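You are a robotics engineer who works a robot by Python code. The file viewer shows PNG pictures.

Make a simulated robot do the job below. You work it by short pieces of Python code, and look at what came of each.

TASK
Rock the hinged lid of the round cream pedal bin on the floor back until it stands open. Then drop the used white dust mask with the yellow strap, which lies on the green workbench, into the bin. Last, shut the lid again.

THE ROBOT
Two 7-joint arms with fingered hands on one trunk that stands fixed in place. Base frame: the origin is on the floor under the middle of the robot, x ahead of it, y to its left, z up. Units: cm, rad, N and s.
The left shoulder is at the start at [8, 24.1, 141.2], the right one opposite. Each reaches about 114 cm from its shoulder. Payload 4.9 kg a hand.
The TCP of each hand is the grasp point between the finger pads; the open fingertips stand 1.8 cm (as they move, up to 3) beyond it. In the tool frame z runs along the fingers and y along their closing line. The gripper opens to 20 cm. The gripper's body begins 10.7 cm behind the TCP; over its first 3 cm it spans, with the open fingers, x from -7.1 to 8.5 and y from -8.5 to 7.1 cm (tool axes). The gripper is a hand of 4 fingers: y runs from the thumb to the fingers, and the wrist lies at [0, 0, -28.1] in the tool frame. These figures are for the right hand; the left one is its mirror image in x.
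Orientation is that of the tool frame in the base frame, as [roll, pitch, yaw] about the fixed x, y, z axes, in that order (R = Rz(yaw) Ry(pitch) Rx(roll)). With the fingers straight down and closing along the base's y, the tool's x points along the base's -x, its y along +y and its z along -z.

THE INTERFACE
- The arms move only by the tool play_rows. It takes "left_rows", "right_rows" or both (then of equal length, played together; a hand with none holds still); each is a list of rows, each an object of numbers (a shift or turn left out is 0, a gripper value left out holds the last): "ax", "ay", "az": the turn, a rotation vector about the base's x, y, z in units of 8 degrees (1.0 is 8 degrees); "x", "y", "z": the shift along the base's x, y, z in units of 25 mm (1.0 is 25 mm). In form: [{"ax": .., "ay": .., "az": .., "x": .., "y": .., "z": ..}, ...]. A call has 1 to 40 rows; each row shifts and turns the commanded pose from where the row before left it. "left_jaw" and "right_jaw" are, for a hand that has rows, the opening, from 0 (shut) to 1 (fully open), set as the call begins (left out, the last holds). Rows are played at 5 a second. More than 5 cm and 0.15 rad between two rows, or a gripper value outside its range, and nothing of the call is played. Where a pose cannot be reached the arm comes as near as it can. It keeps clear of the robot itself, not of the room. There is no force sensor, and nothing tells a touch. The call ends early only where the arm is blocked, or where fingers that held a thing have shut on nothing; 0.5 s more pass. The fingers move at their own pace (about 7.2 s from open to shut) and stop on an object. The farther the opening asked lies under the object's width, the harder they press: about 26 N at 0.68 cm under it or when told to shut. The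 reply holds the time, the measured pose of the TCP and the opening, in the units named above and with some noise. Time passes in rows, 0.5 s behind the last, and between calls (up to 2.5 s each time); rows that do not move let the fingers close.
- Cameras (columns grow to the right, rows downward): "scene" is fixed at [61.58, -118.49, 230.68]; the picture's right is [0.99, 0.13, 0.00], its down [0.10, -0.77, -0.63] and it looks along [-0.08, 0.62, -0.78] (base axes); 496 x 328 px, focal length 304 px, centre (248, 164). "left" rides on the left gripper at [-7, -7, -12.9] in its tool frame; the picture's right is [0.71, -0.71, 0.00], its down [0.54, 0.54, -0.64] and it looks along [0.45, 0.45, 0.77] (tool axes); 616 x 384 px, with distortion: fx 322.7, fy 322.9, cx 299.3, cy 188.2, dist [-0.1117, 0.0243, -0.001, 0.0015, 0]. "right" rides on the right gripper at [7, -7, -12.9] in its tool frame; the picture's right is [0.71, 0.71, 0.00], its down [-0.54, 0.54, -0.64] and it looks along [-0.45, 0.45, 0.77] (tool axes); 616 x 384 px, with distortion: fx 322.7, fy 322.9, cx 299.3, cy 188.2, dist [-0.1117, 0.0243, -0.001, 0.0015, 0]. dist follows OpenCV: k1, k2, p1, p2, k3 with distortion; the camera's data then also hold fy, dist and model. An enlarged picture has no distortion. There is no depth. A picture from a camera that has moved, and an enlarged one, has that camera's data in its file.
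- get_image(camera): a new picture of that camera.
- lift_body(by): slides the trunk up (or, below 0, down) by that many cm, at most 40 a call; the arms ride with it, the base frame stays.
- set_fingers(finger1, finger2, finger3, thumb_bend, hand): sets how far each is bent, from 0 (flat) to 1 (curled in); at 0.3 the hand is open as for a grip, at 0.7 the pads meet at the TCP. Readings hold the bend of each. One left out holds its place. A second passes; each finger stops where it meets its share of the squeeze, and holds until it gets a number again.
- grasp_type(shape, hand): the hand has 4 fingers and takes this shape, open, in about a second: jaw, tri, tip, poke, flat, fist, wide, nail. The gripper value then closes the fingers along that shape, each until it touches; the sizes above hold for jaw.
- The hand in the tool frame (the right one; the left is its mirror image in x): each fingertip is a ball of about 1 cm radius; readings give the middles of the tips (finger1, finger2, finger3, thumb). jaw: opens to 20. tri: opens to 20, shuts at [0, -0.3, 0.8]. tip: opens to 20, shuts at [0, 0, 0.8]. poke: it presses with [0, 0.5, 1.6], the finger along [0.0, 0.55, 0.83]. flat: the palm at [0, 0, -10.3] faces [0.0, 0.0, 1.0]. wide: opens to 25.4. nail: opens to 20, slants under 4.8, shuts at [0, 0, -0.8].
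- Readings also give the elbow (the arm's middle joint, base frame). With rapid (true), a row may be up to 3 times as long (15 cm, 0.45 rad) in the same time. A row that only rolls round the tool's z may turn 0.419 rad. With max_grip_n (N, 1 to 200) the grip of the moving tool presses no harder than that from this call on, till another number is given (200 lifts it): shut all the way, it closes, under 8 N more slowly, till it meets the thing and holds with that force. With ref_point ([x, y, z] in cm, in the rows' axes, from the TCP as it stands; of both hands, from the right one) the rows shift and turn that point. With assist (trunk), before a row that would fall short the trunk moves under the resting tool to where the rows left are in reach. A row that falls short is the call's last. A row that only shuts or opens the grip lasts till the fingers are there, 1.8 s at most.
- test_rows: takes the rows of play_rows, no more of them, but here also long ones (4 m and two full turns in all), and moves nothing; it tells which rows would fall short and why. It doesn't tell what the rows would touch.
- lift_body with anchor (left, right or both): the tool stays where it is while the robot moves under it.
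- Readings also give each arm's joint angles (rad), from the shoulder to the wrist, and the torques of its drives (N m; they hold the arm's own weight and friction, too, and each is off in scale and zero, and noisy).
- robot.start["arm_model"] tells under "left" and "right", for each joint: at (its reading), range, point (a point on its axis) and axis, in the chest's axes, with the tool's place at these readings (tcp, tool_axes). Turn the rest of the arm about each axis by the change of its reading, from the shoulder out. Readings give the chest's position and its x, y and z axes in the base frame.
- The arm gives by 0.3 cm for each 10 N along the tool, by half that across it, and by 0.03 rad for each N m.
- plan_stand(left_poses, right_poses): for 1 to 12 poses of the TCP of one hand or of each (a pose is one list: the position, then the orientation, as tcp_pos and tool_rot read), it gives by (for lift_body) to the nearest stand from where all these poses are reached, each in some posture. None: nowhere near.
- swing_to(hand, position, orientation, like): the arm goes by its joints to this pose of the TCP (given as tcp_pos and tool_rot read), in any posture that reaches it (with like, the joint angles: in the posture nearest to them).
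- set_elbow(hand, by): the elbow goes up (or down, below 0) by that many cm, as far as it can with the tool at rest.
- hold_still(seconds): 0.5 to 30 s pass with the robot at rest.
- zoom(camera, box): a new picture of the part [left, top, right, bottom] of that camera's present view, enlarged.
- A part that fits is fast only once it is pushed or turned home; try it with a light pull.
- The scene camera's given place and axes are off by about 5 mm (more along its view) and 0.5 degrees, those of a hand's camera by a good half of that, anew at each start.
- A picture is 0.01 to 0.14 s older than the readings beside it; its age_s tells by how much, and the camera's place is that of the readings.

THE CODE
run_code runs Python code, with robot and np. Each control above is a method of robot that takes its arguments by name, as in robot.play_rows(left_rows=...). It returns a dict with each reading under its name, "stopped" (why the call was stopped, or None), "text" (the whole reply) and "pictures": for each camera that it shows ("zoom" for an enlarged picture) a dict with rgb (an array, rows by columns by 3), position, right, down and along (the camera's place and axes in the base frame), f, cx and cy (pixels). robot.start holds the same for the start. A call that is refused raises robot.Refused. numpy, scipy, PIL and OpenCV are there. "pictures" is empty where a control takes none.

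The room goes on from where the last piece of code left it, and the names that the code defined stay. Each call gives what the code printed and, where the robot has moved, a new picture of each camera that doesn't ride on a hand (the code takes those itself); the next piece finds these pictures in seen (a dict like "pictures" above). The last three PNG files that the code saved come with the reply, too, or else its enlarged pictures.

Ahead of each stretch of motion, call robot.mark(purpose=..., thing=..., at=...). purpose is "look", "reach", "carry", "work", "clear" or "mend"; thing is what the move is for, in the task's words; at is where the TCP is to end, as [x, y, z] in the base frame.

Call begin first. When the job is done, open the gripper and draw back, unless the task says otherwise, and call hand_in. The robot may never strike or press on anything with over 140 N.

Request:
begin()

```text
The code runs in /workdir/runs/start0.
t: 0.0
left_tcp_pos: [54.07, 45.55, 122.99]
left_tool_rot: [3.141, -0.002, 3.14]
left_opening: 19.96
left_shape: jaw
left_bend: [0.3, 0.3, 0.3, 0.3]
left_fingertips: [[-10.99, -0.04, 0.74], [0.0, 10.97, 0.77], [11.05, 0.01, 0.76], [0.0, -11.02, 0.74]]
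left_joint angles: [1.388, 1.52, -1.299, 2.061, 1.655, -1.833, 2.25]
left_joint torques: [1.19, 27.68, 15.5, 0.26, 0.11, -0.11, -0.22]
left_elbow: [19.91, 67.16, 140.2]
right_tcp_pos: [60.15, -54.76, 109.48]
right_tool_rot: [3.141, 0.0, 3.139]
right_opening: 19.99
right_shape: jaw
right_bend: [0.3, 0.3, 0.3, 0.3]
right_fingertips: [[10.92, 0.02, 0.81], [-0.02, 10.86, 0.74], [-10.87, -0.03, 0.76], [0.04, -11.0, 0.74]]
right_joint angles: [1.307, 1.086, -1.183, 1.796, 1.134, -2.012, -1.279]
right_joint torques: [0.68, 26.09, 17.18, 5.55, -0.13, -0.36, 0.09]
right_elbow: [22.32, -61.87, 121.77]
trunk travel left (down, up): [-43.0, 41.0]
chest position: [0.44, -0.06, 141.16]
chest axes: [[1.0, -0.0004, -0.0035], [0.0004, 1.0, 0.0], [0.0035, 0.0, 1.0]]
at 0 s; pictures: scene
```

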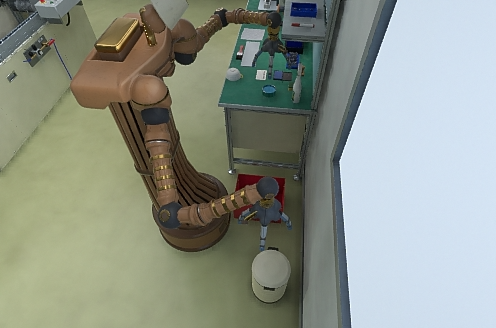

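```python
from PIL import Image
import json
print(robot.start.keys())
print(robot.start['arm_model'])
def save(p,n,s=1):
    im=Image.fromarray(p['rgb'])
    if s!=1: im=im.resize((int(im.width*s),int(im.height*s)),Image.LANCZOS)
    im.save(n)
z1=robot.zoom(camera='scene',box=[228,225,318,315])['pictures']['zoom'];save(z1,'z1.png')
z2=robot.zoom(camera='scene',box=[205,30,315,115])['pictures']['zoom'];save(z2,'z2.png')
r0=robot.get_image(camera='right')['pictures']['right'];save(r0,'r0.png',2)
print({k:v for k,v in z1.items() if k!='rgb'},z1['rgb'].shape)
print({k:v for k,v in r0.items() if k!='rgb'})
```

```text
dict_keys(['stopped', 'text', 't', 'left_tcp_pos', 'left_tool_rot', 'left_opening', 'left_shape', 'left_bend', 'left_fingertips', 'left_joint angles', 'left_joint torques', 'left_elbow', 'right_tcp_pos', 'right_tool_rot', 'right_opening', 'right_shape', 'right_bend', 'right_fingertips', 'right_joint angles', 'right_joint torques', 'right_elbow', 'trunk travel left (down, up)', 'chest position', 'chest axes', 'pictures', 'arm_model'])
{'left': {'at': [1.38754, 1.52036, -1.298, 2.06141, 1.65492, -1.83312, 2.24973], 'range': [[-1.8675, 1.8675], [-1.15192, 2.16421], [-2.56563, 2.56563], [0.03491, 2.56563], [-2.86234, 2.86234], [-2.00713, 2.00713], [-3.00197, 3.00197]], 'point': [[7.47, 24.1, 11.07], [7.51, 24.1, 0.04], [9.95, 37.27, -0.63], [19.58, 67.34, -1.06], [32.02, 62.61, 2.77], [53.09, 45.61, 10.18], [53.13, 45.61, 3.18]], 'axis': [[-0.0035, 0.0, 1.0], [0.9833, -0.1822, 0.0034], [-0.1822, -0.982, 0.0498], [0.2594, -0.0968, -0.9609], [-0.7507, 0.6057, -0.2637], [-0.6272, -0.7788, -0.0034], [-0.0057, 0.0002, 1.0]], 'slides': [False, False, False, False, False, False, False], 'tcp': [53.25, 45.6, -17.89], 'tool_axes': [[-1.0, -0.0009, -0.0057], [-0.0009, 1.0,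 -0.0002], [0.0057, -0.0002, -1.0]]}, 'right': {'at': [1.30655, 1.0849, -1.18281, 1.79525, 1.13429, -2.01271, -1.2788], 'range': [[-1.8675, 1.8675], [-1.15192, 2.16421], [-2.56563, 2.56563], [0.03491, 2.56563], [-2.86234, 2.86234], [-2.00713, 2.00713], [-3.00197, 3.00197]], 'point': [[7.47, -24.09, 11.07], [7.51, -24.09, 0.04], [10.63, -35.54, -6.21], [21.8, -61.97, -19.41], [35.0, -61.92, -15.26], [59.23, -54.64, -3.1], [59.28, -54.64, -10.1]], 'axis': [[0.0035, 0.0, -1.0], [-0.9653, -0.2612, -0.0033], [0.2326, -0.8536, -0.4662], [-0.2551, -0.5161, 0.8177], [0.8632, 0.2594, 0.433], [0.2868, -0.958, 0.002], [0.0062, -0.0002, -1.0]], 'slides': [False, False, False, False, False, False, False], 'tcp': [59.41, -54.64, -31.17], 'tool_axes': [[-1.0, 0.001, -0.0062], [0.001, 1.0, -0.0002], [0.0062, -0.0002, -1.0]]}}
{'position': array([  61.58, -118.49,  230.68]), 'right': array([0.9912, 0.1325, 0.    ]), 'down': array([ 0.1034, -0.7732, -0.6257]), 'along': array([-0.0829,  0.6202, -0.7801]), 'f': 1109.6, 'cx': 156.9, 'cy': -222.3, 'age_s': 0.044} (328, 496, 3)
{'position': array([ 53.17, -61.63, 122.38]), 'right': array([-0.7073,  0.707 ,  0.0017]), 'down': array([0.5425, 0.5413, 0.6424]), 'along': array([ 0.4532,  0.4553, -0.7664]), 'f': 322.7, 'cx': 299.3, 'cy': 188.2, 'fy': 322.9, 'dist': array([-0.1117,  0.0243, -0.001 ,  0.0015,  0.    ]), 'model': 'radial', 'age_s': 0.048}
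at 4 s; pictures: z1.png, z2.png, r0.png
```

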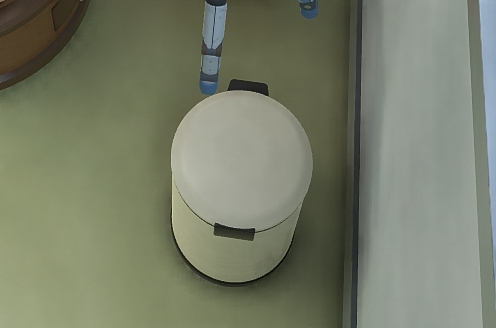

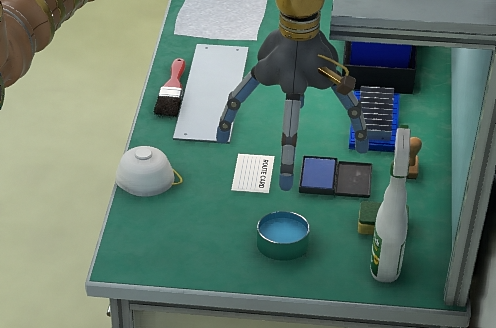

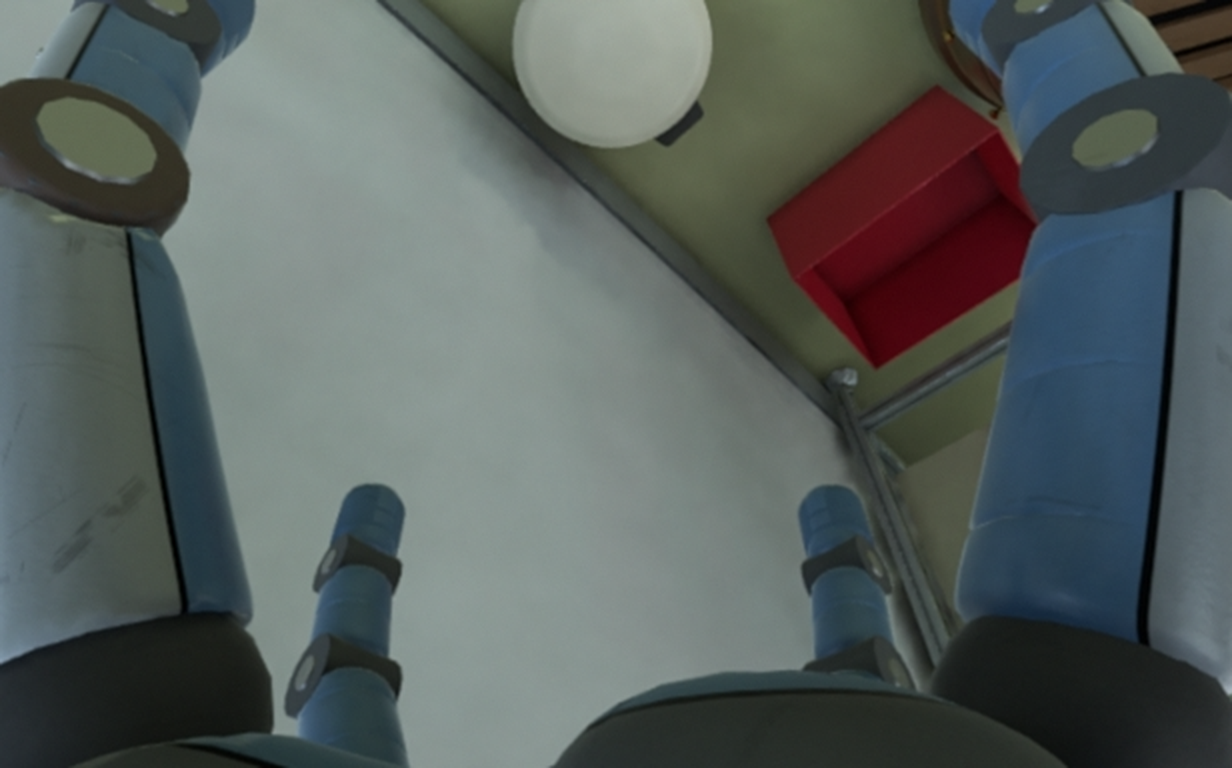

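```python
z3=robot.zoom(camera='scene',box=[235,242,308,308])['pictures']['zoom'];save(z3,'z3.png',2.5)
l0=robot.get_image(camera='left')['pictures']['left'];save(l0,'l0.png',2)
z4=robot.zoom(camera='right',box=[245,0,375,85])['pictures']['zoom'];save(z4,'z4.png',2)
for p in (z3,z4,l0): print({k:v for k,v in p.items() if k!='rgb'},p['rgb'].shape)
```

```text
{'position': array([  61.58, -118.49,  230.68]), 'right': array([0.9912, 0.1325, 0.    ]), 'down': array([ 0.1034, -0.7732, -0.6257]), 'along': array([-0.0829,  0.6202, -0.7801]), 'f': 1513.1, 'cx': 131.2, 'cy': -387.6, 'age_s': 0.061} (328, 496, 3)
{'position': array([ 53.17, -61.63, 122.38]), 'right': array([-0.7073,  0.707 ,  0.0017]), 'down': array([0.5425, 0.5413, 0.6424]), 'along': array([ 0.4532,  0.4553, -0.7664]), 'f': 1352.7, 'cx': 261.9, 'cy': 822.0, 'age_s': 0.031} (385, 616, 3)
{'position': array([ 61.06,  38.6 , 135.74]), 'right': array([-7.060e-01, -7.082e-01,  5.000e-04]), 'down': array([-0.5409,  0.5398,  0.6449]), 'along': array([-0.457 ,  0.4551, -0.7642]), 'f': 322.7, 'cx': 299.3, 'cy': 188.2, 'fy': 322.9, 'dist': array([-0.1117,  0.0243, -0.001 ,  0.0015,  0.    ]), 'model': 'radial', 'age_s': 0.022} (384, 616, 3)
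at 9 s; pictures: z3.png, l0.png, z4.png
```

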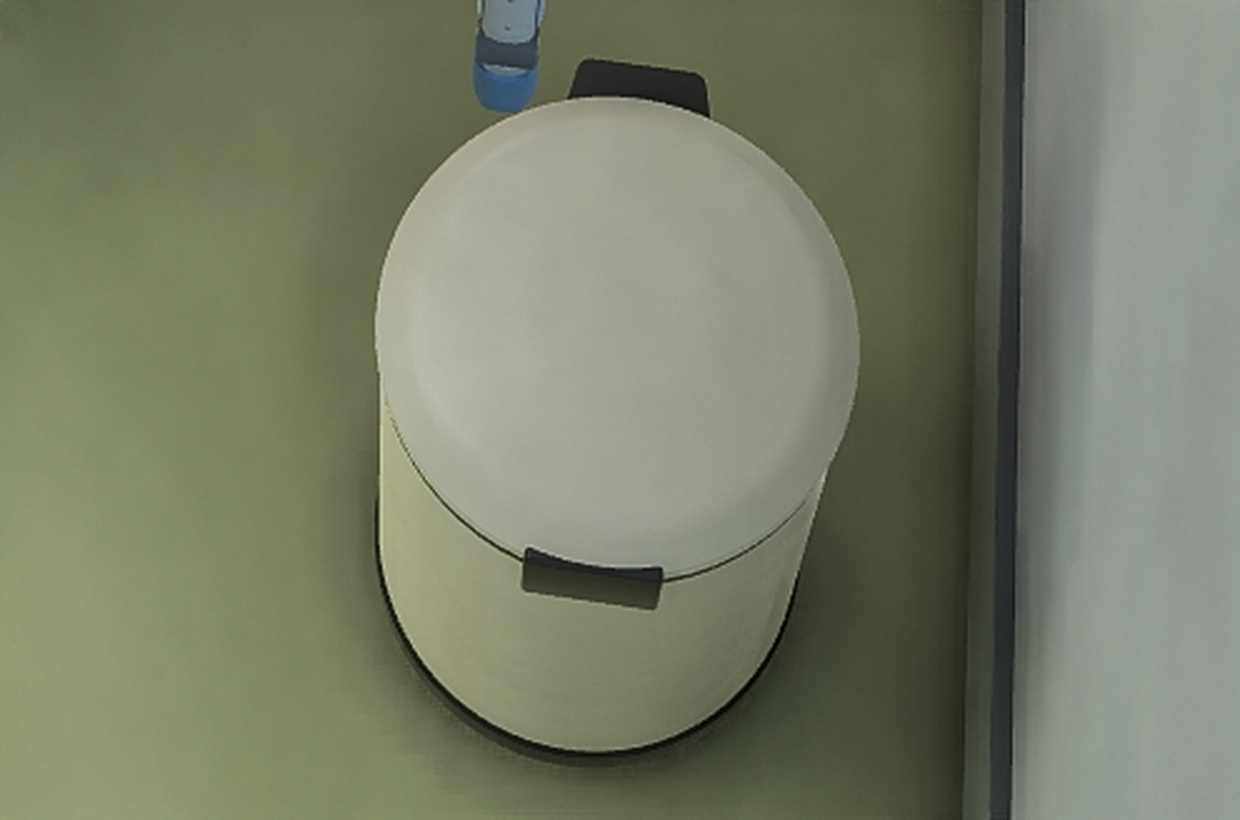

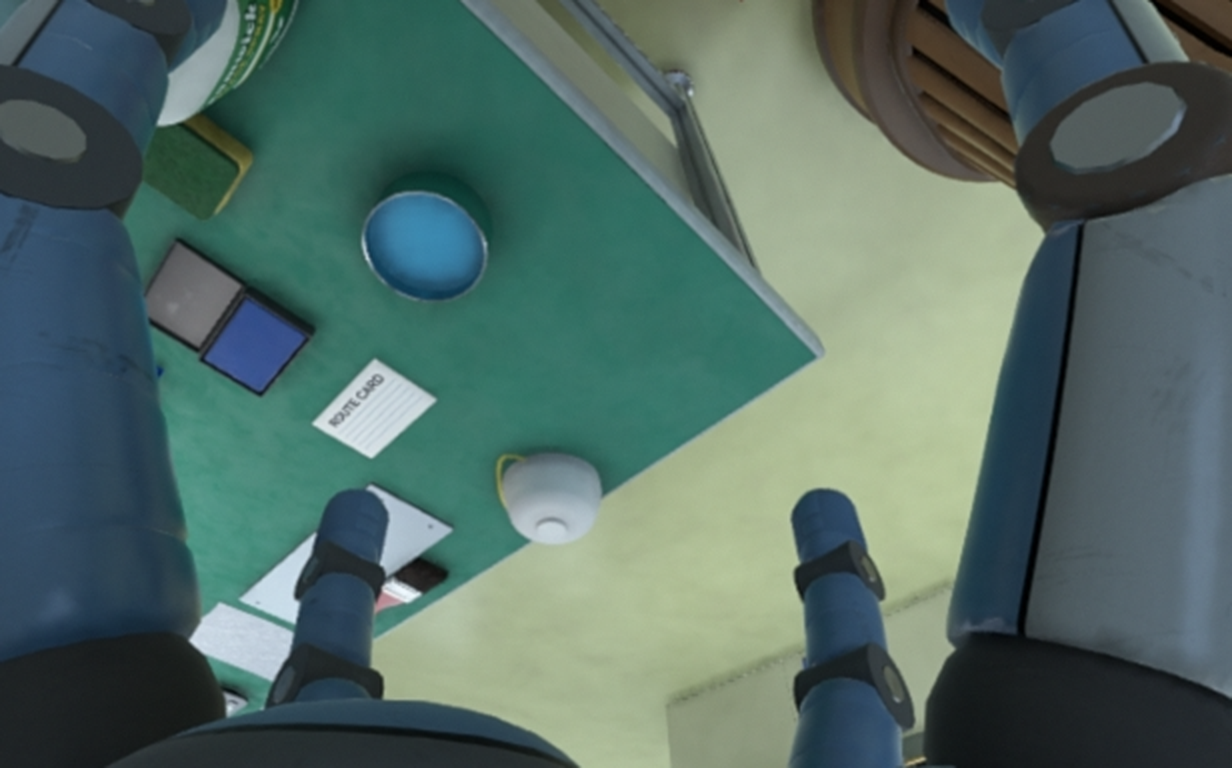

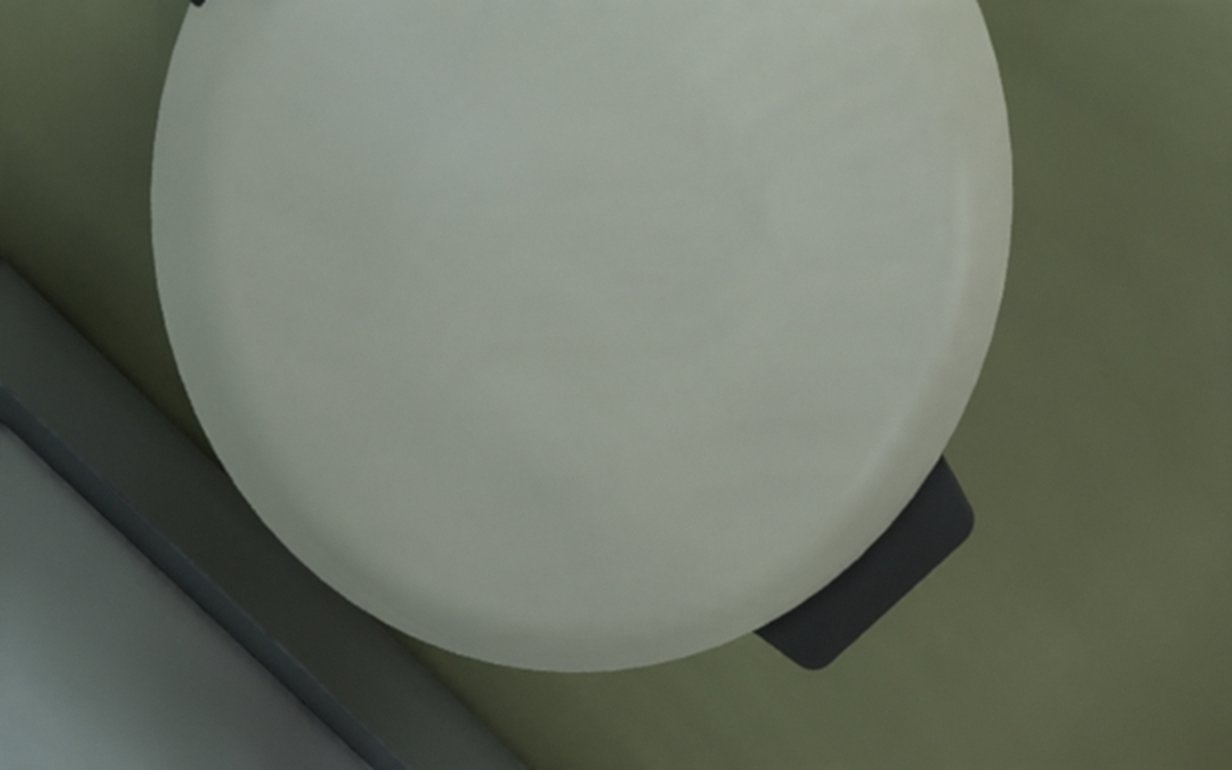

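```python
import cv2
from scipy.optimize import least_squares
from scipy.spatial.transform import Rotation as Rot
np.set_printoptions(precision=2,suppress=True,linewidth=160)
def ray(p,u,v,s=1):
    u=(u+0.5)/s-0.5; v=(v+0.5)/s-0.5
    if 'dist' in p and p['dist'] is not None:
        K=np.array([[p['f'],0,p['cx']],[0,p['fy'],p['cy']],[0,0,1]])
        x,y=cv2.undistortPoints(np.array([[[u,v]]],float),K,np.array(p['dist'],float))[0,0]
    else:
        x=(u-p['cx'])/p['f'];y=(v-p['cy'])/p['f']
    d=np.array(p['right'])*x+np.array(p['down'])*y+np.array(p['along'])
    return np.array(p['position'],float),d/np.linalg.norm(d)
def proj(p,X,s=1):
    X=np.atleast_2d(X)-p['position']
    c=np.stack([X@p['right'],X@p['down'],X@p['along']],1)
    if 'dist' in p:
        K=np.array([[p['f'],0,p['cx']],[0,p['fy'],p['cy']],[0,0,1]])
        uv=cv2.projectPoints(c,np.zeros(3),np.zeros(3),K,np.array(p['dist'],float))[0][:,0]
    else:
        uv=c[:,:2]/c[:,2:]*p['f']+[p['cx'],p['cy']]
    return (uv+0.5)*s-0.5
def tri(*rays):
    A=np.zeros((3,3));b=np.zeros(3)
    for o,d in rays:
        M=np.eye(3)-np.outer(d,d);A+=M;b+=M@o
    X=np.linalg.solve(A,b)
    return X,[round(float(np.linalg.norm(np.cross(X-o,d))),2) for o,d in rays]
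def onz(r,z):
    o,d=r;return o+d*(z-o[2])/d[2]
print('tab -x',tri(ray(z3,581,58,2.5),ray(z4,980,529,2)))
print('tab +x',tri(ray(z3,706,73,2.5),ray(z4,816,677,2)))
print('root -x',tri(ray(z3,569,99,2.5),ray(z4,942,455,2)))
print('root +x',tri(ray(z3,710,117,2.5),ray(z4,754,631,2)))
# lid outlines
sp=[(376,335),(400,230),(450,157),(530,108),(620,96),(710,117),(790,178),(840,255),(860,350),(845,432)]
rp=[(151,200),(165,80),(170,350),(230,480),(400,631),(580,672),(754,631),(942,455),(1000,310),(1013,190),(1000,70)]
def circ(P):
    A=np.c_[2*P[:,:2],np.ones(len(P))];s=np.linalg.lstsq(A,(P[:,:2]**2).sum(1),rcond=None)[0]
    r=np.sqrt(s[2]+s[0]**2+s[1]**2);return s[:2],round(r,2),round(np.std(np.linalg.norm(P[:,:2]-s[:2],axis=1)),2)
for z in (25,30,33,36,40,45):
    print(z,circ(np.array([onz(ray(z3,*q,2.5),z) for q in sp])),circ(np.array([onz(ray(z4,*q,2),z) for q in rp])))
bp=[(376,540),(390,620),(440,700),(520,755),(600,767),(690,742),(760,680),(795,605)]
print('base',circ(np.array([onz(ray(z3,*q,2.5),0) for q in bp])))
z5=robot.zoom(camera='scene',box=[214,58,254,90])['pictures']['zoom'];save(z5,'z5.png',2.5)
z6=robot.zoom(camera='left',box=[225,210,330,285])['pictures']['zoom'];save(z6,'z6.png',2)
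```

```text
tab -x (array([ 63.72, -28.66,  26.47]), [0.39, 0.39])
tab +x (array([ 70.84, -29.1 ,  27.49]), [0.38, 0.38])
root -x (array([ 63.12, -31.81,  27.76]), [0.55, 0.55])
root +x (array([ 71.13, -32.19,  28.67]), [0.43, 0.43])
25 (array([ 67.43, -42.84]), np.float64(13.17), np.float64(0.08)) (array([ 67.14, -44.78]), np.float64(14.07), np.float64(0.03))
30 (array([ 67.29, -44.68]), np.float64(12.85), np.float64(0.07)) (array([ 66.42, -45.64]), np.float64(13.35), np.float64(0.02))
33 (array([ 67.21, -45.79]), np.float64(12.66), np.float64(0.07)) (array([ 65.99, -46.16]), np.float64(12.92), np.float64(0.02))
36 (array([ 67.12, -46.89]), np.float64(12.47), np.float64(0.07)) (array([ 65.56, -46.68]), np.float64(12.48), np.float64(0.02))
40 (array([ 67.01, -48.36]), np.float64(12.21), np.float64(0.07)) (array([ 64.99, -47.37]), np.float64(11.9), np.float64(0.02))
45 (array([ 66.86, -50.2 ]), np.float64(11.89), np.float64(0.07)) (array([ 64.27, -48.24]), np.float64(11.18), np.float64(0.02))
base (array([ 67.39, -46.7 ]), np.float64(12.5), np.float64(0.06))
at 13 s; pictures: z5.png, z6.png
```

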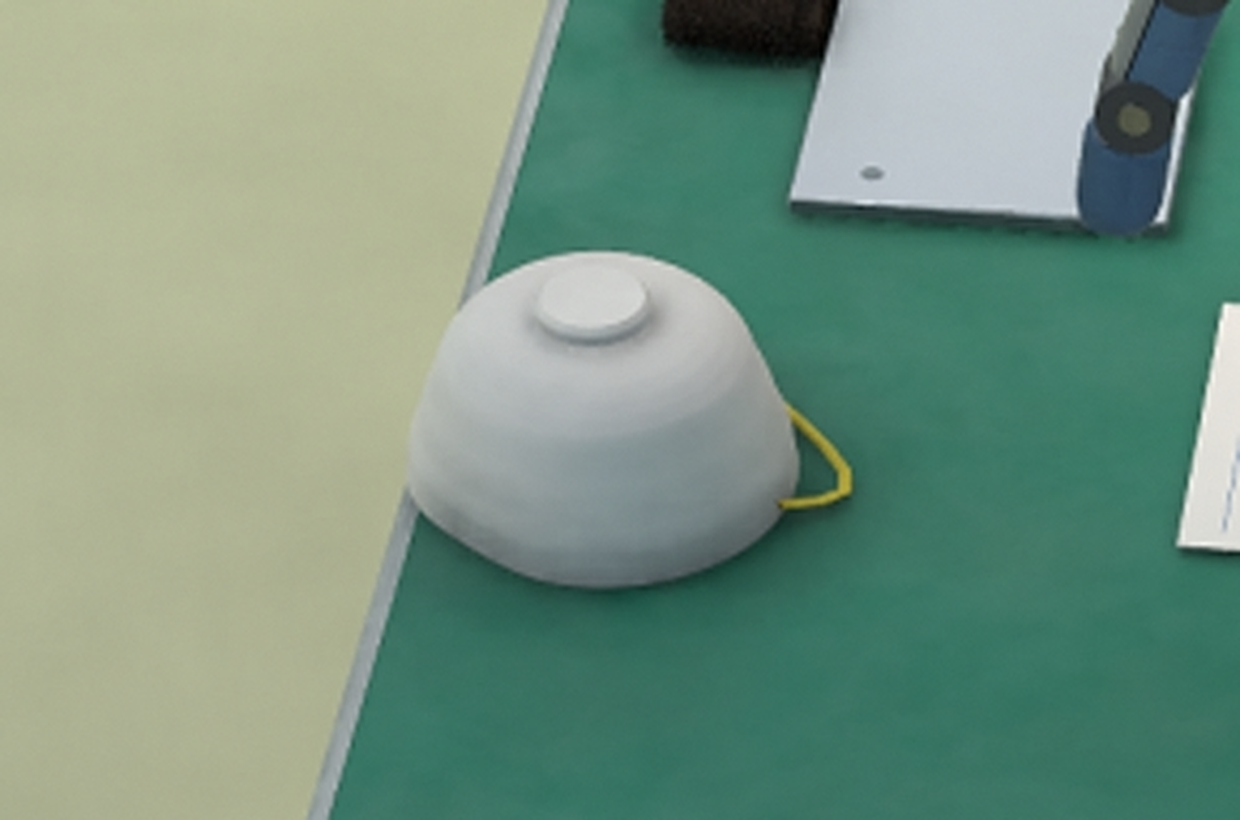

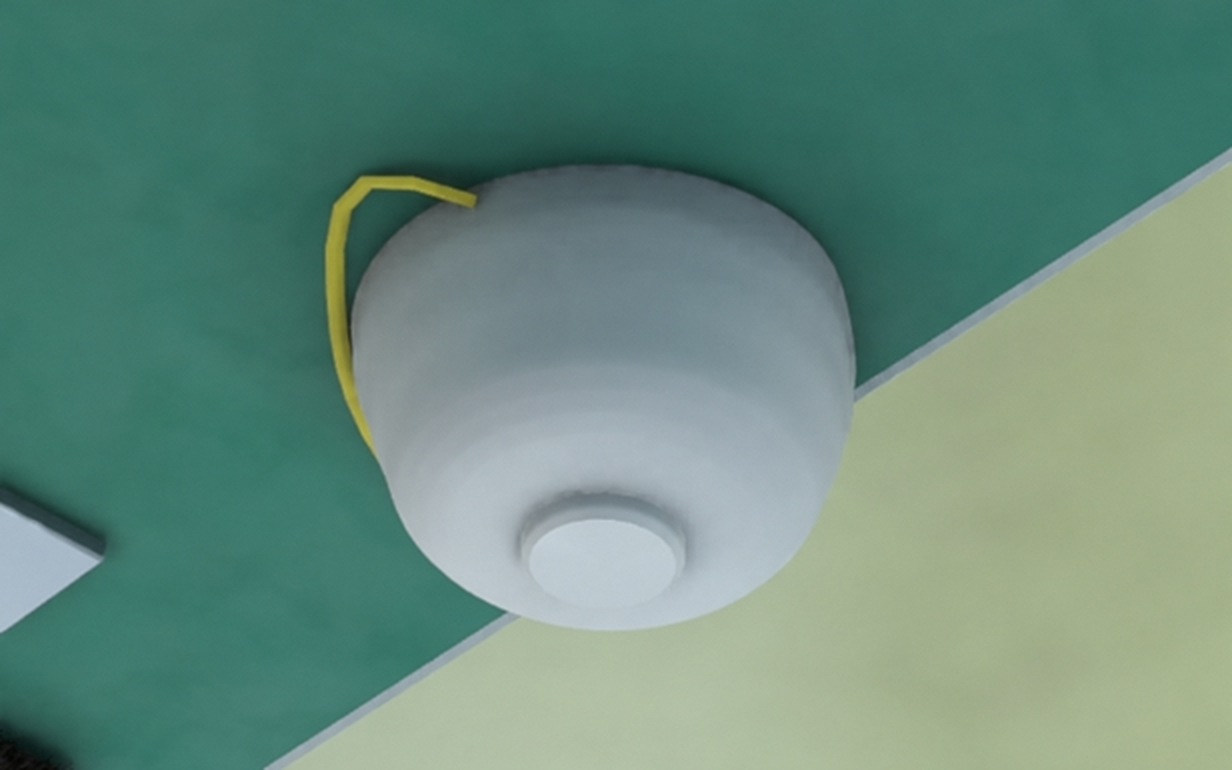

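```python
print('valve',tri(ray(z5,592,298,2.5),ray(z6,603,562,2)))
print('strap root',tri(ray(z5,781,505,2.5),ray(z6,474,201,2)))
print('plate corner',tri(ray(z5,791,201,2.5),ray(z6,103,558,2)))
print('bench corner',tri(ray(z2,87,283),ray(l0,820,356,2)))
print('card',tri(ray(z2,232,190),ray(l0,437,399,2)),tri(ray(z2,270,192),ray(l0,375,359,2)))
for z in (33,35,37):
    print(z,'tab',[onz(ray(z3,*q,2.5),z) for q in [(581,58),(706,73),(569,99),(710,117)]])
    print(z,'tabR',[onz(ray(z4,*q,2),z) for q in [(980,529),(816,677),(942,455),(754,631)]])
    print(z,'hinge',[onz(ray(z3,*q,2.5),z) for q in [(526,548),(663,567),(521,590),(658,610)]])
s0=robot.start['pictures']['scene']
print('wall base',[onz(ray(z3,*q,2.5),0) for q in [(982,10),(965,800)]], [onz(ray(r0,*q,2),0) for q in [(420,0),(825,380)]])
for z in (15,20,25):
    print('crate top',z,[onz(ray(r0,*q,2),z) for q in [(793,277),(997,128),(877,367)]],[onz(ray(s0,*q),z) for q in [(238,174),(285,178),(234,217)]])
print('crate bottom',[onz(ray(r0,*q,2),0) for q in [(767,218),(938,86)]])
z7=robot.zoom(camera='scene',box=[190,140,330,250])['pictures']['zoom'];save(z7,'z7.png',2.5)
save(s0,'s0.png',2.5)
```

```text
valve (array([22.46, 84.5 , 91.56]), [0.26, 0.26])
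strap root (array([28.4 , 82.86, 85.73]), [0.19, 0.19])
plate corner (array([26.21, 99.62, 85.46]), [0.33, 0.33])
bench corner (array([16.93, 50.98, 84.91]), [0.12, 0.12])
card (array([40.85, 83.13, 85.1 ]), [0.05, 0.05]) (array([48.68, 82.87, 85.51]), [0.01, 0.01])
33 tab [array([ 63.92, -31.23,  33.  ]), array([ 70.8 , -31.19,  33.  ]), array([ 63.49, -33.67,  33.  ]), array([ 71.19, -33.67,  33.  ])]
33 tabR [array([ 62.74, -31.18,  33.  ]), array([ 69.59, -31.3 ,  33.  ]), array([ 62.16, -33.8 ,  33.  ]), array([ 70.03, -33.89,  33.  ])]
33 hinge [array([ 63.54, -57.67,  33.  ]), array([ 70.5 , -57.68,  33.  ]), array([ 63.5 , -59.74,  33.  ]), array([ 70.41, -59.8 ,  33.  ])]
35 tab [array([ 63.9 , -32.12,  35.  ]), array([ 70.71, -32.07,  35.  ]), array([ 63.47, -34.53,  35.  ]), array([ 71.1 , -34.53,  35.  ])]
35 tabR [array([ 62.52, -31.86,  35.  ]), array([ 69.22, -31.98,  35.  ]), array([ 61.96, -34.43,  35.  ]), array([ 69.65, -34.51,  35.  ])]
35 hinge [array([ 63.52, -58.28,  35.  ]), array([ 70.41, -58.29,  35.  ]), array([ 63.48, -60.34,  35.  ]), array([ 70.32, -60.39,  35.  ])]
37 tab [array([ 63.87, -33.  ,  37.  ]), array([ 70.61, -32.95,  37.  ]), array([ 63.45, -35.39,  37.  ]), array([ 71.  , -35.39,  37.  ])]
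37 tabR [array([ 62.31, -32.55,  37.  ]), array([ 68.85, -32.66,  37.  ]), array([ 61.76, -35.05,  37.  ]), array([ 69.27, -35.13,  37.  ])]
37 hinge [array([ 63.5, -58.9,  37. ]), array([ 70.32, -58.91,  37.  ]), array([ 63.46, -60.93,  37.  ]), array([ 70.23, -60.98,  37.  ])]
wall base [array([89.75, -9.97,  0.  ]), array([ 90.  , -58.04,   0.  ])] [array([ 87.78, -70.24,   0.  ]), array([86.12, 52.07,  0.  ])]
crate top 15 [array([72.2 , 10.93, 15.  ]), array([29.3 , 11.09, 15.  ]), array([71.79, 43.2 , 15.  ])] [array([31.39, 40.57, 15.  ]), array([72.86, 41.7 , 15.  ]), array([34.78, -2.15, 15.  ])]
crate top 20 [array([71.31,  7.55, 20.  ]), array([30.41,  7.7 , 20.  ]), array([70.92, 38.32, 20.  ])] [array([32.09, 36.88, 20.  ]), array([72.6 , 37.98, 20.  ]), array([35.4 , -4.85, 20.  ])]
crate top 25 [array([70.43,  4.17, 25.  ]), array([31.52,  4.32, 25.  ]), array([70.06, 33.44, 25.  ])] [array([32.79, 33.19, 25.  ]), array([72.33, 34.27, 25.  ]), array([36.02, -7.55, 25.  ])]
crate bottom [array([70.58,  5.33,  0.  ]), array([30.99,  5.77,  0.  ])]
at 16 s; pictures: z7.png, s0.png
```

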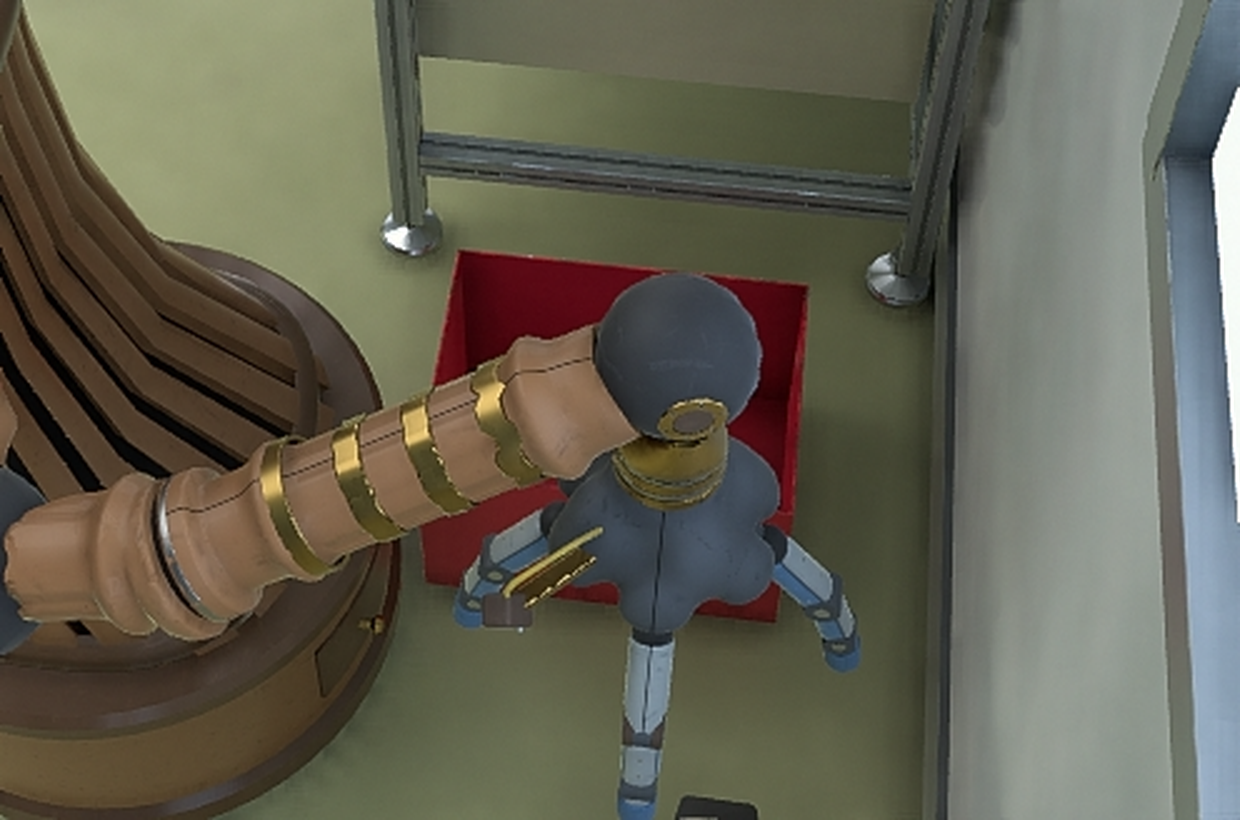

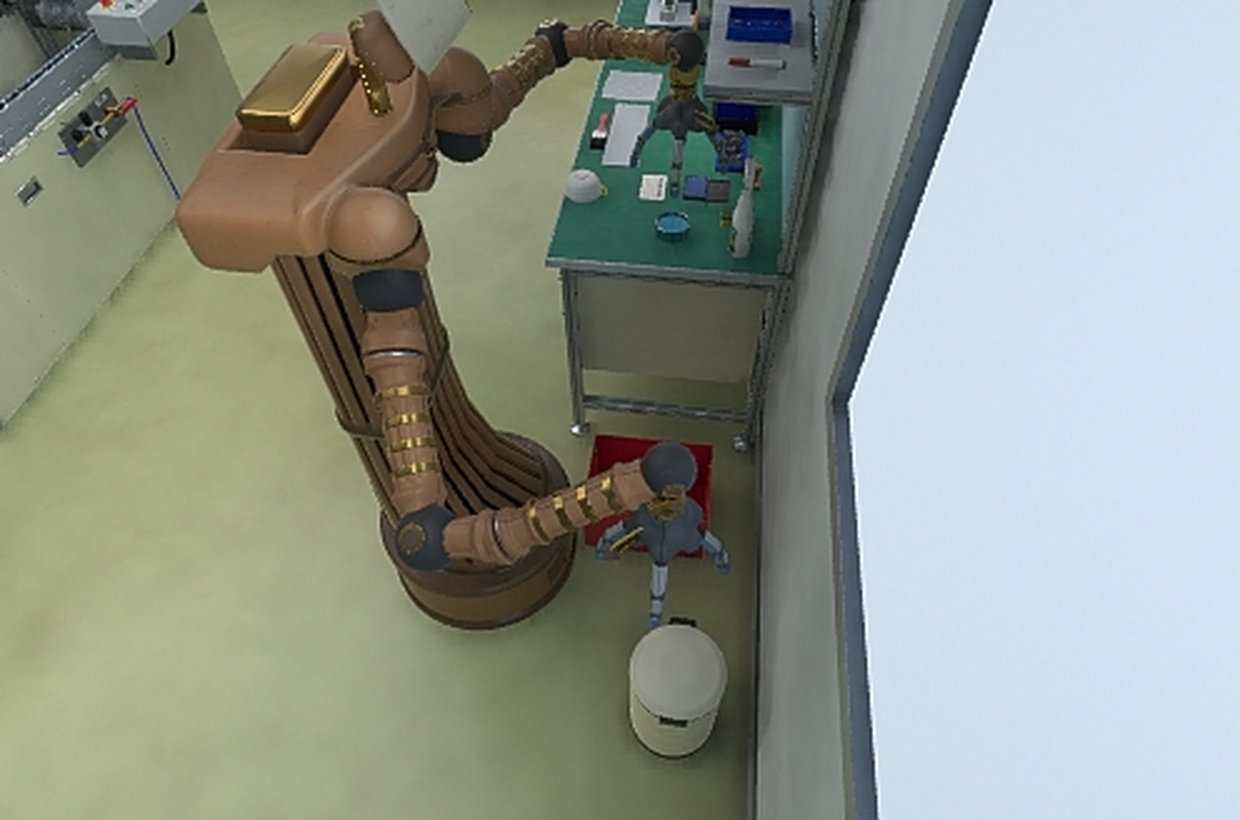

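```python
z8=robot.zoom(camera='scene',box=[235,0,345,115])['pictures']['zoom'];save(z8,'z8.png',2.5)
o,d=ray(s0,706,93,2.5)
for y in (52,56,60,70): print('shelf corner',o+d*(y-o[1])/d[1])
R0=np.diag([-1.,1,-1])
def Rx(a): return Rot.from_euler('x',a,degrees=True).as_matrix()
def Ry(a): return Rot.from_euler('y',a,degrees=True).as_matrix()
def Rz(a): return Rot.from_euler('z',a,degrees=True).as_matrix()
def rpy(R): return [float(v) for v in Rot.from_matrix(R).as_euler('xyz')]
def pose(p,R): return [float(v) for v in p]+rpy(R)
def tiltto(az,t):
    ax=np.array([np.sin(np.radians(az)),-np.cos(np.radians(az)),0])
    return Rot.from_rotvec(ax*np.radians(t)).as_matrix()
print(tiltto(-50,30)@R0)
rp_=[pose([66.5,-33,35],Rx(-55)@R0),pose([66.5,-28,38],Rx(-55)@R0),pose([66.5,-41,54],Rx(-30)@R0),pose([66.5,-66,61],Rx(0)@R0)]
print(robot.plan_stand(right_poses=rp_)['text'])
for t in (15,25,35):
    lp=[pose([22.5,84.5,87],R0),pose([66,-45,43],tiltto(-50,t)@Rz(-90)@R0)]
    print(t,robot.plan_stand(left_poses=lp)['text'])
```

```text
shelf corner [ 58.9   52.   138.31]
shelf corner [ 58.84  56.   136.14]
shelf corner [ 58.77  60.   133.97]
shelf corner [ 58.62  70.   128.55]
[[-0.94  0.07  0.32]
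 [-0.07  0.92 -0.38]
 [-0.32 -0.38 -0.87]]
by: -40.0
15 by: None
25 by: None
35 by: -40.0
at 21 s; pictures: scene, z8.png
```

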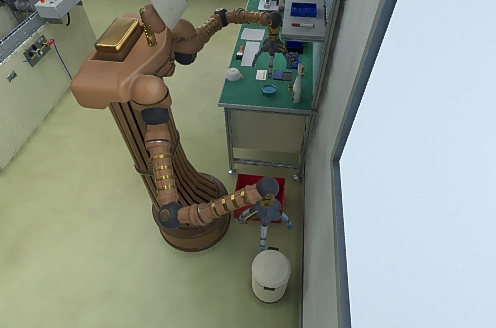

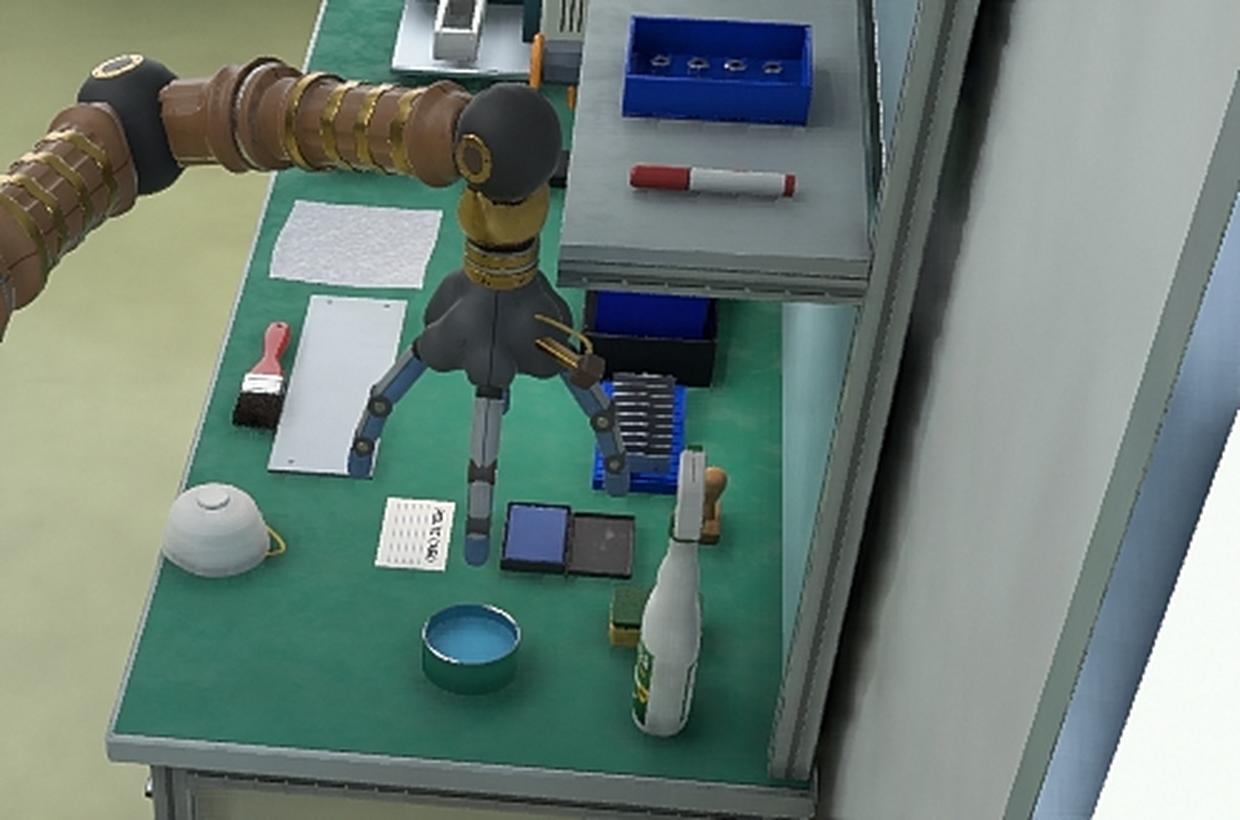

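```python
AM=robot.start['arm_model']
def fk(h,q,cz=141.16):
    m=AM[h];R=np.eye(3);t=np.zeros(3);pts=[]
    for i in range(7):
        a=np.array(m['axis'][i]);a=a/np.linalg.norm(a);p=np.array(m['point'][i])
        pts.append(R@p+t)
        Ri=Rot.from_rotvec(a*(q[i]-m['at'][i])).as_matrix()
        t=R@(p-Ri@p)+t;R=R@Ri
    C=np.array(robot.start['chest axes']).T;c=np.array([0.44,-0.06,cz])
    return C@(R@np.array(m['tcp'])+t)+c, C@R@np.array(m['tool_axes']).T, [C@p+c for p in pts]
def ik(h,p,R,q0,cz,w=0.02,elb=None):
    rg=np.array(AM[h]['range'])
    def f(q):
        P,RR,pts=fk(h,q,cz)
        r=np.r_[(P-p),30*Rot.from_matrix(RR@R.T).as_rotvec(),w*10*(q-q0)]
        if elb is not None: r=np.r_[r,0.05*(pts[3][2]-elb)]
        return r
    s=least_squares(f,np.clip(q0,rg[:,0]+1e-3,rg[:,1]-1e-3),bounds=(rg[:,0],rg[:,1]))
    return s.x,np.linalg.norm(s.fun[:6]),fk(h,s.x,cz)[2][3]
def slerp(Ra,Rb,u): return Rot.from_rotvec(u*Rot.from_matrix(Rb@Ra.T).as_rotvec()).as_matrix()@Ra
def track(h,q,wps,n=8,verbose=True):
    # wps: list of (p,R,cz)
    for a,b in zip(wps[:-1],wps[1:]):
        em=0
        for u in np.linspace(0,1,n+1)[1:]:
            q,e,el=ik(h,(1-u)*np.array(a[0])+u*np.array(b[0]),slerp(a[1],b[1],u),q,(1-u)*a[2]+u*b[2]);em=max(em,e)
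        if verbose: print(np.array(b[0],float),b[2],'q',q,'err',round(em,2),'elbow',el)
    return q
ql=np.array(robot.start['left_joint angles']);qr=np.array(robot.start['right_joint angles'])
print(fk('left',ql)[0],fk('right',qr)[0])
for yaw in (0,45):
    Rg=Rz(yaw)@R0
    track('left',ql,[([54,45.5,123],R0,141),([22.5,84.5,105],Rg,141),([22.5,84.5,105],Rg,101),([22.5,84.5,87],Rg,101),([25,78,100],Rz(-5)@Rg,101),([50,30,98],Rz(-65)@Rg,101),([62,-15,75],tiltto(-40,20)@Rz(-110)@Rg,101),([65,-44,45],tiltto(-50,35)@Rz(-125)@Rg,101)])
    print()
track('right',qr,[([60,-54.8,109.5],R0,141),([66.5,-25,82],Rx(-50)@R0,141),([66.5,-25,42],Rx(-50)@R0,101),([66.5,-33,35],Rx(-50)@R0,101),([66.5,-41,54],Rx(-25)@R0,101),([66.5,-66,61],R0,101)])
```

```text
[ 53.63  45.54 123.03] [ 59.73 -54.76 109.84]
[ 22.5  84.5 105. ] 141 q [ 1.87  0.94 -0.96  1.49  0.84 -2.01  0.83] err 6.82 elbow [  0.23  61.   116.71]
[ 22.5  84.5 105. ] 101 q [ 1.87  1.99 -1.4   1.14  1.91 -2.01  0.94] err 8.03 elbow [  0.01  64.04 119.8 ]
[22.5 84.5 87. ] 101 q [ 1.87  1.57 -1.25  1.37  1.53 -2.01  1.07] err 7.99 elbow [ -1.34  67.95 102.5 ]
[ 25.  78. 100.] 101 q [ 1.87  1.85 -1.28  1.45  1.85 -2.01  1.15] err 8.28 elbow [ -0.69  65.96 114.59]
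[50. 30. 98.] 101 q [ 1.2   1.83 -1.1   2.12  2.05 -1.81  1.48] err 7.0 elbow [ 26.94  62.46 114.43]
[ 62. -15.  75.] 101 q [ 0.28  1.61 -1.6   1.89  1.32 -1.32  1.3 ] err 0.0 elbow [ 52.01  32.55 102.83]
[ 65. -44.  45.] 101 q [-0.37  1.2  -1.8   0.98  0.89 -0.71  1.11] err 0.0 elbow [45.14  5.35 84.13]

[ 22.5  84.5 105. ] 141 q [ 1.87  0.94 -0.96  1.49  0.84 -2.01  1.62] err 6.82 elbow [  0.23  61.   116.71]
[ 22.5  84.5 105. ] 101 q [ 1.87  1.99 -1.4   1.14  1.91 -2.01  1.72] err 8.04 elbow [  0.01  64.04 119.81]
[22.5 84.5 87. ] 101 q [ 1.87  1.57 -1.25  1.37  1.53 -2.01  1.86] err 7.99 elbow [ -1.34  67.95 102.51]
[ 25.  78. 100.] 101 q [ 1.87  1.85 -1.28  1.45  1.85 -2.01  1.94] err 8.29 elbow [ -0.69  65.96 114.59]
[50. 30. 98.] 101 q [ 1.2   1.83 -1.1   2.12  2.05 -1.81  2.27] err 7.0 elbow [ 26.93  62.47 114.43]
[ 62. -15.  75.] 101 q [ 0.28  1.61 -1.6   1.89  1.32 -1.32  2.08] err 0.0 elbow [ 52.01  32.55 102.83]
[ 65. -44.  45.] 101 q [-0.37  1.2  -1.8   0.98  0.89 -0.71  1.89] err 0.0 elbow [45.14  5.36 84.13]

[ 66.5 -25.   82. ] 141 q [ 0.39  0.97 -1.76  1.26  0.57 -2.   -0.58] err 0.0 elbow [ 43.22 -34.34 115.16]
[ 66.5 -25.   42. ] 101 q [ 0.39  0.97 -1.76  1.26  0.57 -2.   -0.58] err 0.0 elbow [ 43.22 -34.34  75.16]
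[ 66.5 -33.   35. ] 101 q [ 0.49  0.93 -1.85  1.15  0.51 -1.82 -0.63] err 0.0 elbow [ 40.84 -37.05  73.29]
[ 66.5 -41.   54. ] 101 q [ 0.97  1.12 -1.64  1.71  0.79 -1.87 -0.86] err 0.0 elbow [ 34.05 -54.93  81.3 ]
[ 66.5 -66.   61. ] 101 q [ 1.25  1.22 -1.37  1.32  1.18 -1.67 -1.55] err 0.0 elbow [ 25.2  -62.99  86.49]
at 21 s; pictures: none, as the robot has not moved
```

```python
def scan(h,p,R,cz,n=40,seed=0):
    rg=np.array(AM[h]['range']);rs=np.random.RandomState(seed);out=[]
    for i in range(n):
        q0=rs.uniform(rg[:,0],rg[:,1])
        q,e,el=ik(h,np.array(p,float),R,q0,cz,w=0.0005)
        if e<0.1: out.append((round(float(np.min(np.minimum(q-rg[:,0],rg[:,1]-q))),2),q,el))
    out.sort(key=lambda t:-t[0]);return out
for cz,z in ((141,87),(141,103),(101,87),(101,100)):
    for t in (0,15):
        o=scan('left',[22.5,84.5,z],tiltto(75,t)@R0,cz,n=20)
        print(cz,z,t,len(o))
        for k in o[:2]: print('   ',k)
def mkrows(p0,Ra,p1,Rb,n):
    d=(np.array(p1,float)-p0)/n/2.5;w=Rot.from_matrix(Rb@Ra.T).as_rotvec(degrees=True)/n/8
    return [dict(x=d[0],y=d[1],z=d[2],ax=w[0],ay=w[1],az=w[2]) for _ in range(n)]
rows=mkrows(np.array([54.07,45.55,123]),R0,[22.5,84.5,100],Rz(30)@R0,15)+mkrows(np.array([22.5,84.5,100]),R0,[22.5,84.5,87],R0,5)
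print(robot.test_rows(left_rows=rows)['text'])
```

```text
141 87 0 14
    (0.57, array([ 0.53,  1.15,  1.71,  1.55, -1.15, -1.44, -0.56]), array([ 40.96,  48.06, 122.3 ]))
    (0.47, array([ 0.52,  1.05,  1.59,  1.55, -1.05, -1.54, -0.51]), array([ 39.45,  46.79, 118.49]))
141 87 15 14
    (0.73, array([ 0.41,  1.15,  1.82,  1.76, -0.89, -1.28, -0.74]), array([ 43.51,  43.79, 121.98]))
    (0.65, array([ 0.38,  1.05,  1.74,  1.76, -0.82, -1.36, -0.66]), array([ 42.1 ,  42.23, 118.22]))
141 103 0 13
    (0.51, array([ 0.52,  1.44,  1.67,  1.7 , -1.43, -1.49, -0.66]), array([ 44.43,  49.48, 134.79]))
    (0.3, array([0.52, 1.23, 1.47, 1.7 , 1.89, 1.71, 2.53]), array([ 42.72,  48.55, 126.62]))
141 103 15 14
    (0.64, array([ 0.43,  1.5 ,  1.76,  1.93, -1.2 , -1.29, -0.85]), array([ 46.86,  46.11, 137.02]))
    (0.52, array([0.4 , 1.3 , 1.61, 1.93, 2.06, 1.49, 2.39]), array([ 45.93,  44.64, 128.77]))
101 87 0 9
    (0.31, array([ 0.52,  1.74,  1.43,  1.68, -1.76, -1.7 , -0.65]), array([ 44.02,  49.53, 109.17]))
    (0.07, array([0.58, 1.53, 1.21, 1.68, 1.58, 1.93, 2.47]), array([ 43.32,  51.71, 100.5 ]))
101 87 15 10
    (0.32, array([0.45, 1.6 , 1.29, 1.91, 1.68, 1.69, 2.38]), array([ 46.53,  46.91, 103.39]))
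    (0.31, array([ 0.4 ,  1.85,  1.49,  1.91, -1.64, -1.42, -0.77]), array([ 45.85,  44.56, 113.65]))
101 100 0 8
    (0.14, array([ 0.57,  1.86,  1.27,  1.53, -1.86, -1.87, -0.61]), array([ 41.74,  50.22, 114.8 ]))
    (0.0, array([ 0.62,  1.73,  1.14,  1.53, -1.73, -2.01, -0.65]), array([ 41.59,  52.4 , 110.01]))
101 100 15 9
    (0.21, array([ 0.41,  1.96,  1.31,  1.77, -1.79, -1.58, -0.69]), array([ 43.93,  44.19, 118.81]))
    (0.17, array([0.5 , 1.73, 1.12, 1.77, 1.54, 1.83, 2.42]), array([ 44.66,  48.3 , 110.04]))
every row is in reach
left fingertips at the last pose, as now bent (base frame): [[32.0, 90.1, 86.2], [17.0, 94.1, 86.2], [12.9, 79.1, 86.2], [28.0, 75.1, 86.2]]
at 24 s; pictures: scene
```

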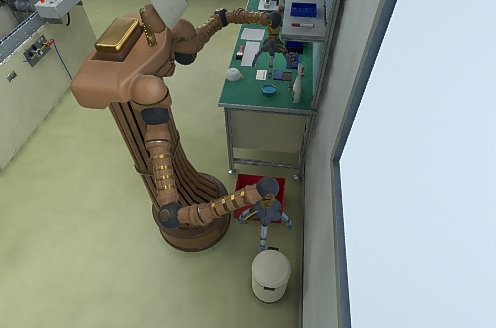

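```python
b5=[(409,480),(420,510),(470,548),(520,573),(600,588),(680,578),(740,548),(785,505),(800,465)]
b6=[(352,310),(370,262),(420,215),(520,174),(620,164),(700,175),(780,207),(825,250),(848,310),(856,370)]
P5=np.array([onz(ray(z5,*q,2.5),85.2) for q in b5]);P6=np.array([onz(ray(z6,*q,2),85.2) for q in b6])
c=np.array([22.5,84.5])
for P in (P5,P6):
    d=P[:,:2]-c;print(np.c_[P[:,:2],np.degrees(np.arctan2(d[:,1],d[:,0])),np.linalg.norm(d,axis=1)])
print(ray(z6,603,562,2)[1],onz(ray(z6,603,562,2),91.56),onz(ray(z5,592,298,2.5),91.56))
print('strap',[onz(ray(z6,*q,2),85.5) for q in [(474,201),(365,183),(335,260),(378,458)]])
print('brush',onz(ray(z5,665,45,2.5),85.3),onz(ray(z5,822,58,2.5),85.3))
```

```text
[[  16.77   83.06 -165.87    5.91]
 [  17.38   81.58 -150.31    5.89]
 [  19.25   79.88 -125.1     5.65]
 [  20.99   78.83 -104.94    5.87]
 [  23.54   78.41  -80.29    6.18]
 [  25.89   79.23  -57.24    6.26]
 [  27.48   80.98  -35.28    6.1 ]
 [  28.53   83.33  -10.98    6.14]
 [  28.69   85.43    8.58    6.26]]
[[  27.41   88.46   38.89    6.3 ]
 [  28.2    86.84   22.36    6.16]
 [  28.42   84.78    2.7     5.93]
 [  27.71   82.12  -24.57    5.73]
 [  26.33   80.27  -47.89    5.71]
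 [  24.8    79.25  -66.4     5.73]
 [  22.76   78.72  -87.41    5.78]
 [  20.99   79.03 -105.42    5.67]
 [  19.11   80.15 -127.89    5.51]
 [  17.42   81.56 -149.93    5.87]]
[-0.52  0.62 -0.59] [22.2  84.84 91.56] [22.61 84.06 91.56]
strap [array([28.05, 83.28, 85.5 ]), array([30.19, 84.57, 85.5 ]), array([29.01, 87.08, 85.5 ]), array([23.62, 91.99, 85.5 ])]
brush [ 20.91 107.53  85.3 ] [ 26.15 107.47  85.3 ]
at 24 s; pictures: none, as the robot has not moved
```

```python
from scipy.special import comb
last=robot.start
def cur(h,r=None):
    r=r or last
    return np.array(r[h+'_tcp_pos'],float),Rot.from_euler('xyz',r[h+'_tool_rot']).as_matrix()
def bez(P):
    P=np.array(P,float);n=len(P)-1
    return lambda u:sum(comb(n,i)*u**i*(1-u)**(n-i)*P[i] for i in range(n+1))
def rows_of(poses):
    out=[]
    for (p0,Ra),(p1,Rb) in zip(poses[:-1],poses[1:]):
        d=(p1-p0)/2.5;w=Rot.from_matrix(Rb@Ra.T).as_rotvec(degrees=True)/8
        out.append({k:float(v) for k,v in zip(('x','y','z','ax','ay','az'),np.r_[d,w])})
    return out
def ease(n,k=3):
    w=np.array([min(1,(i+1)/(k+1),(n-i)/(k+1)) for i in range(n)]);return np.r_[0,np.cumsum(w)]/w.sum()
def path(P,Ra,Rb,n,k=3):
    b=bez(P);return [(b(u),slerp(Ra,Rb,u)) for u in ease(n,k)]
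def steps(rows):
    return round(max(2.5*np.linalg.norm([r['x'],r['y'],r['z']]) for r in rows),2),round(max(np.radians(8)*np.linalg.norm([r['ax'],r['ay'],r['az']]) for r in rows),3)
def show(r,hs=('left','right')):
    global last
    last=r
    print('stopped:',r['stopped'],'t',r['t'],'chest',r.get('chest position'))
    for h in hs:
        for k in ('tcp_pos','tool_rot','opening','bend','fingertips','joint angles','joint torques','elbow'):
            print(' ',h,k,r.get(h+'_'+k))
Rg=Rz(-50)@R0
p,R=cur('left')
rows=rows_of(path([p,[38,50,119],[22.5,80,108],[22.5,84.6,96.5]],R,Rg,20))
t=robot.test_rows(left_rows=rows)['text'];print(steps(rows),t)
if t.startswith('every row'):
    robot.mark(purpose='reach',thing='used white dust mask',at=[22.5,84.6,87.5])
    r=robot.play_rows(left_rows=rows,left_jaw=0.78);show(r,['left'])
    l1=robot.get_image(camera='left')['pictures']['left'];save(l1,'l1.png',2)
    z9=robot.zoom(camera='scene',box=[204,45,264,95])['pictures']['zoom'];save(z9,'z9.png',2.5)
```

```text
(np.float64(4.06), np.float64(0.051)) left hand would fall short: row 8, 9, 10, 11, 12, 13, 14, 15, 16, 17, 18, 20 (row 8: joint 1, 6 at its end (1 is at the shoulder); short by 0.4 cm and 0.0 rad; another posture of the arm reaches the last pose; with assist the robot looks for a place from which the rows are in reach)
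left fingertips at the last pose, as now bent (base frame): [[29.5, 76.2, 95.7], [30.8, 91.7, 95.7], [15.3, 93.1, 95.7], [14.0, 77.6, 95.7]]
at 28 s; pictures: scene
```

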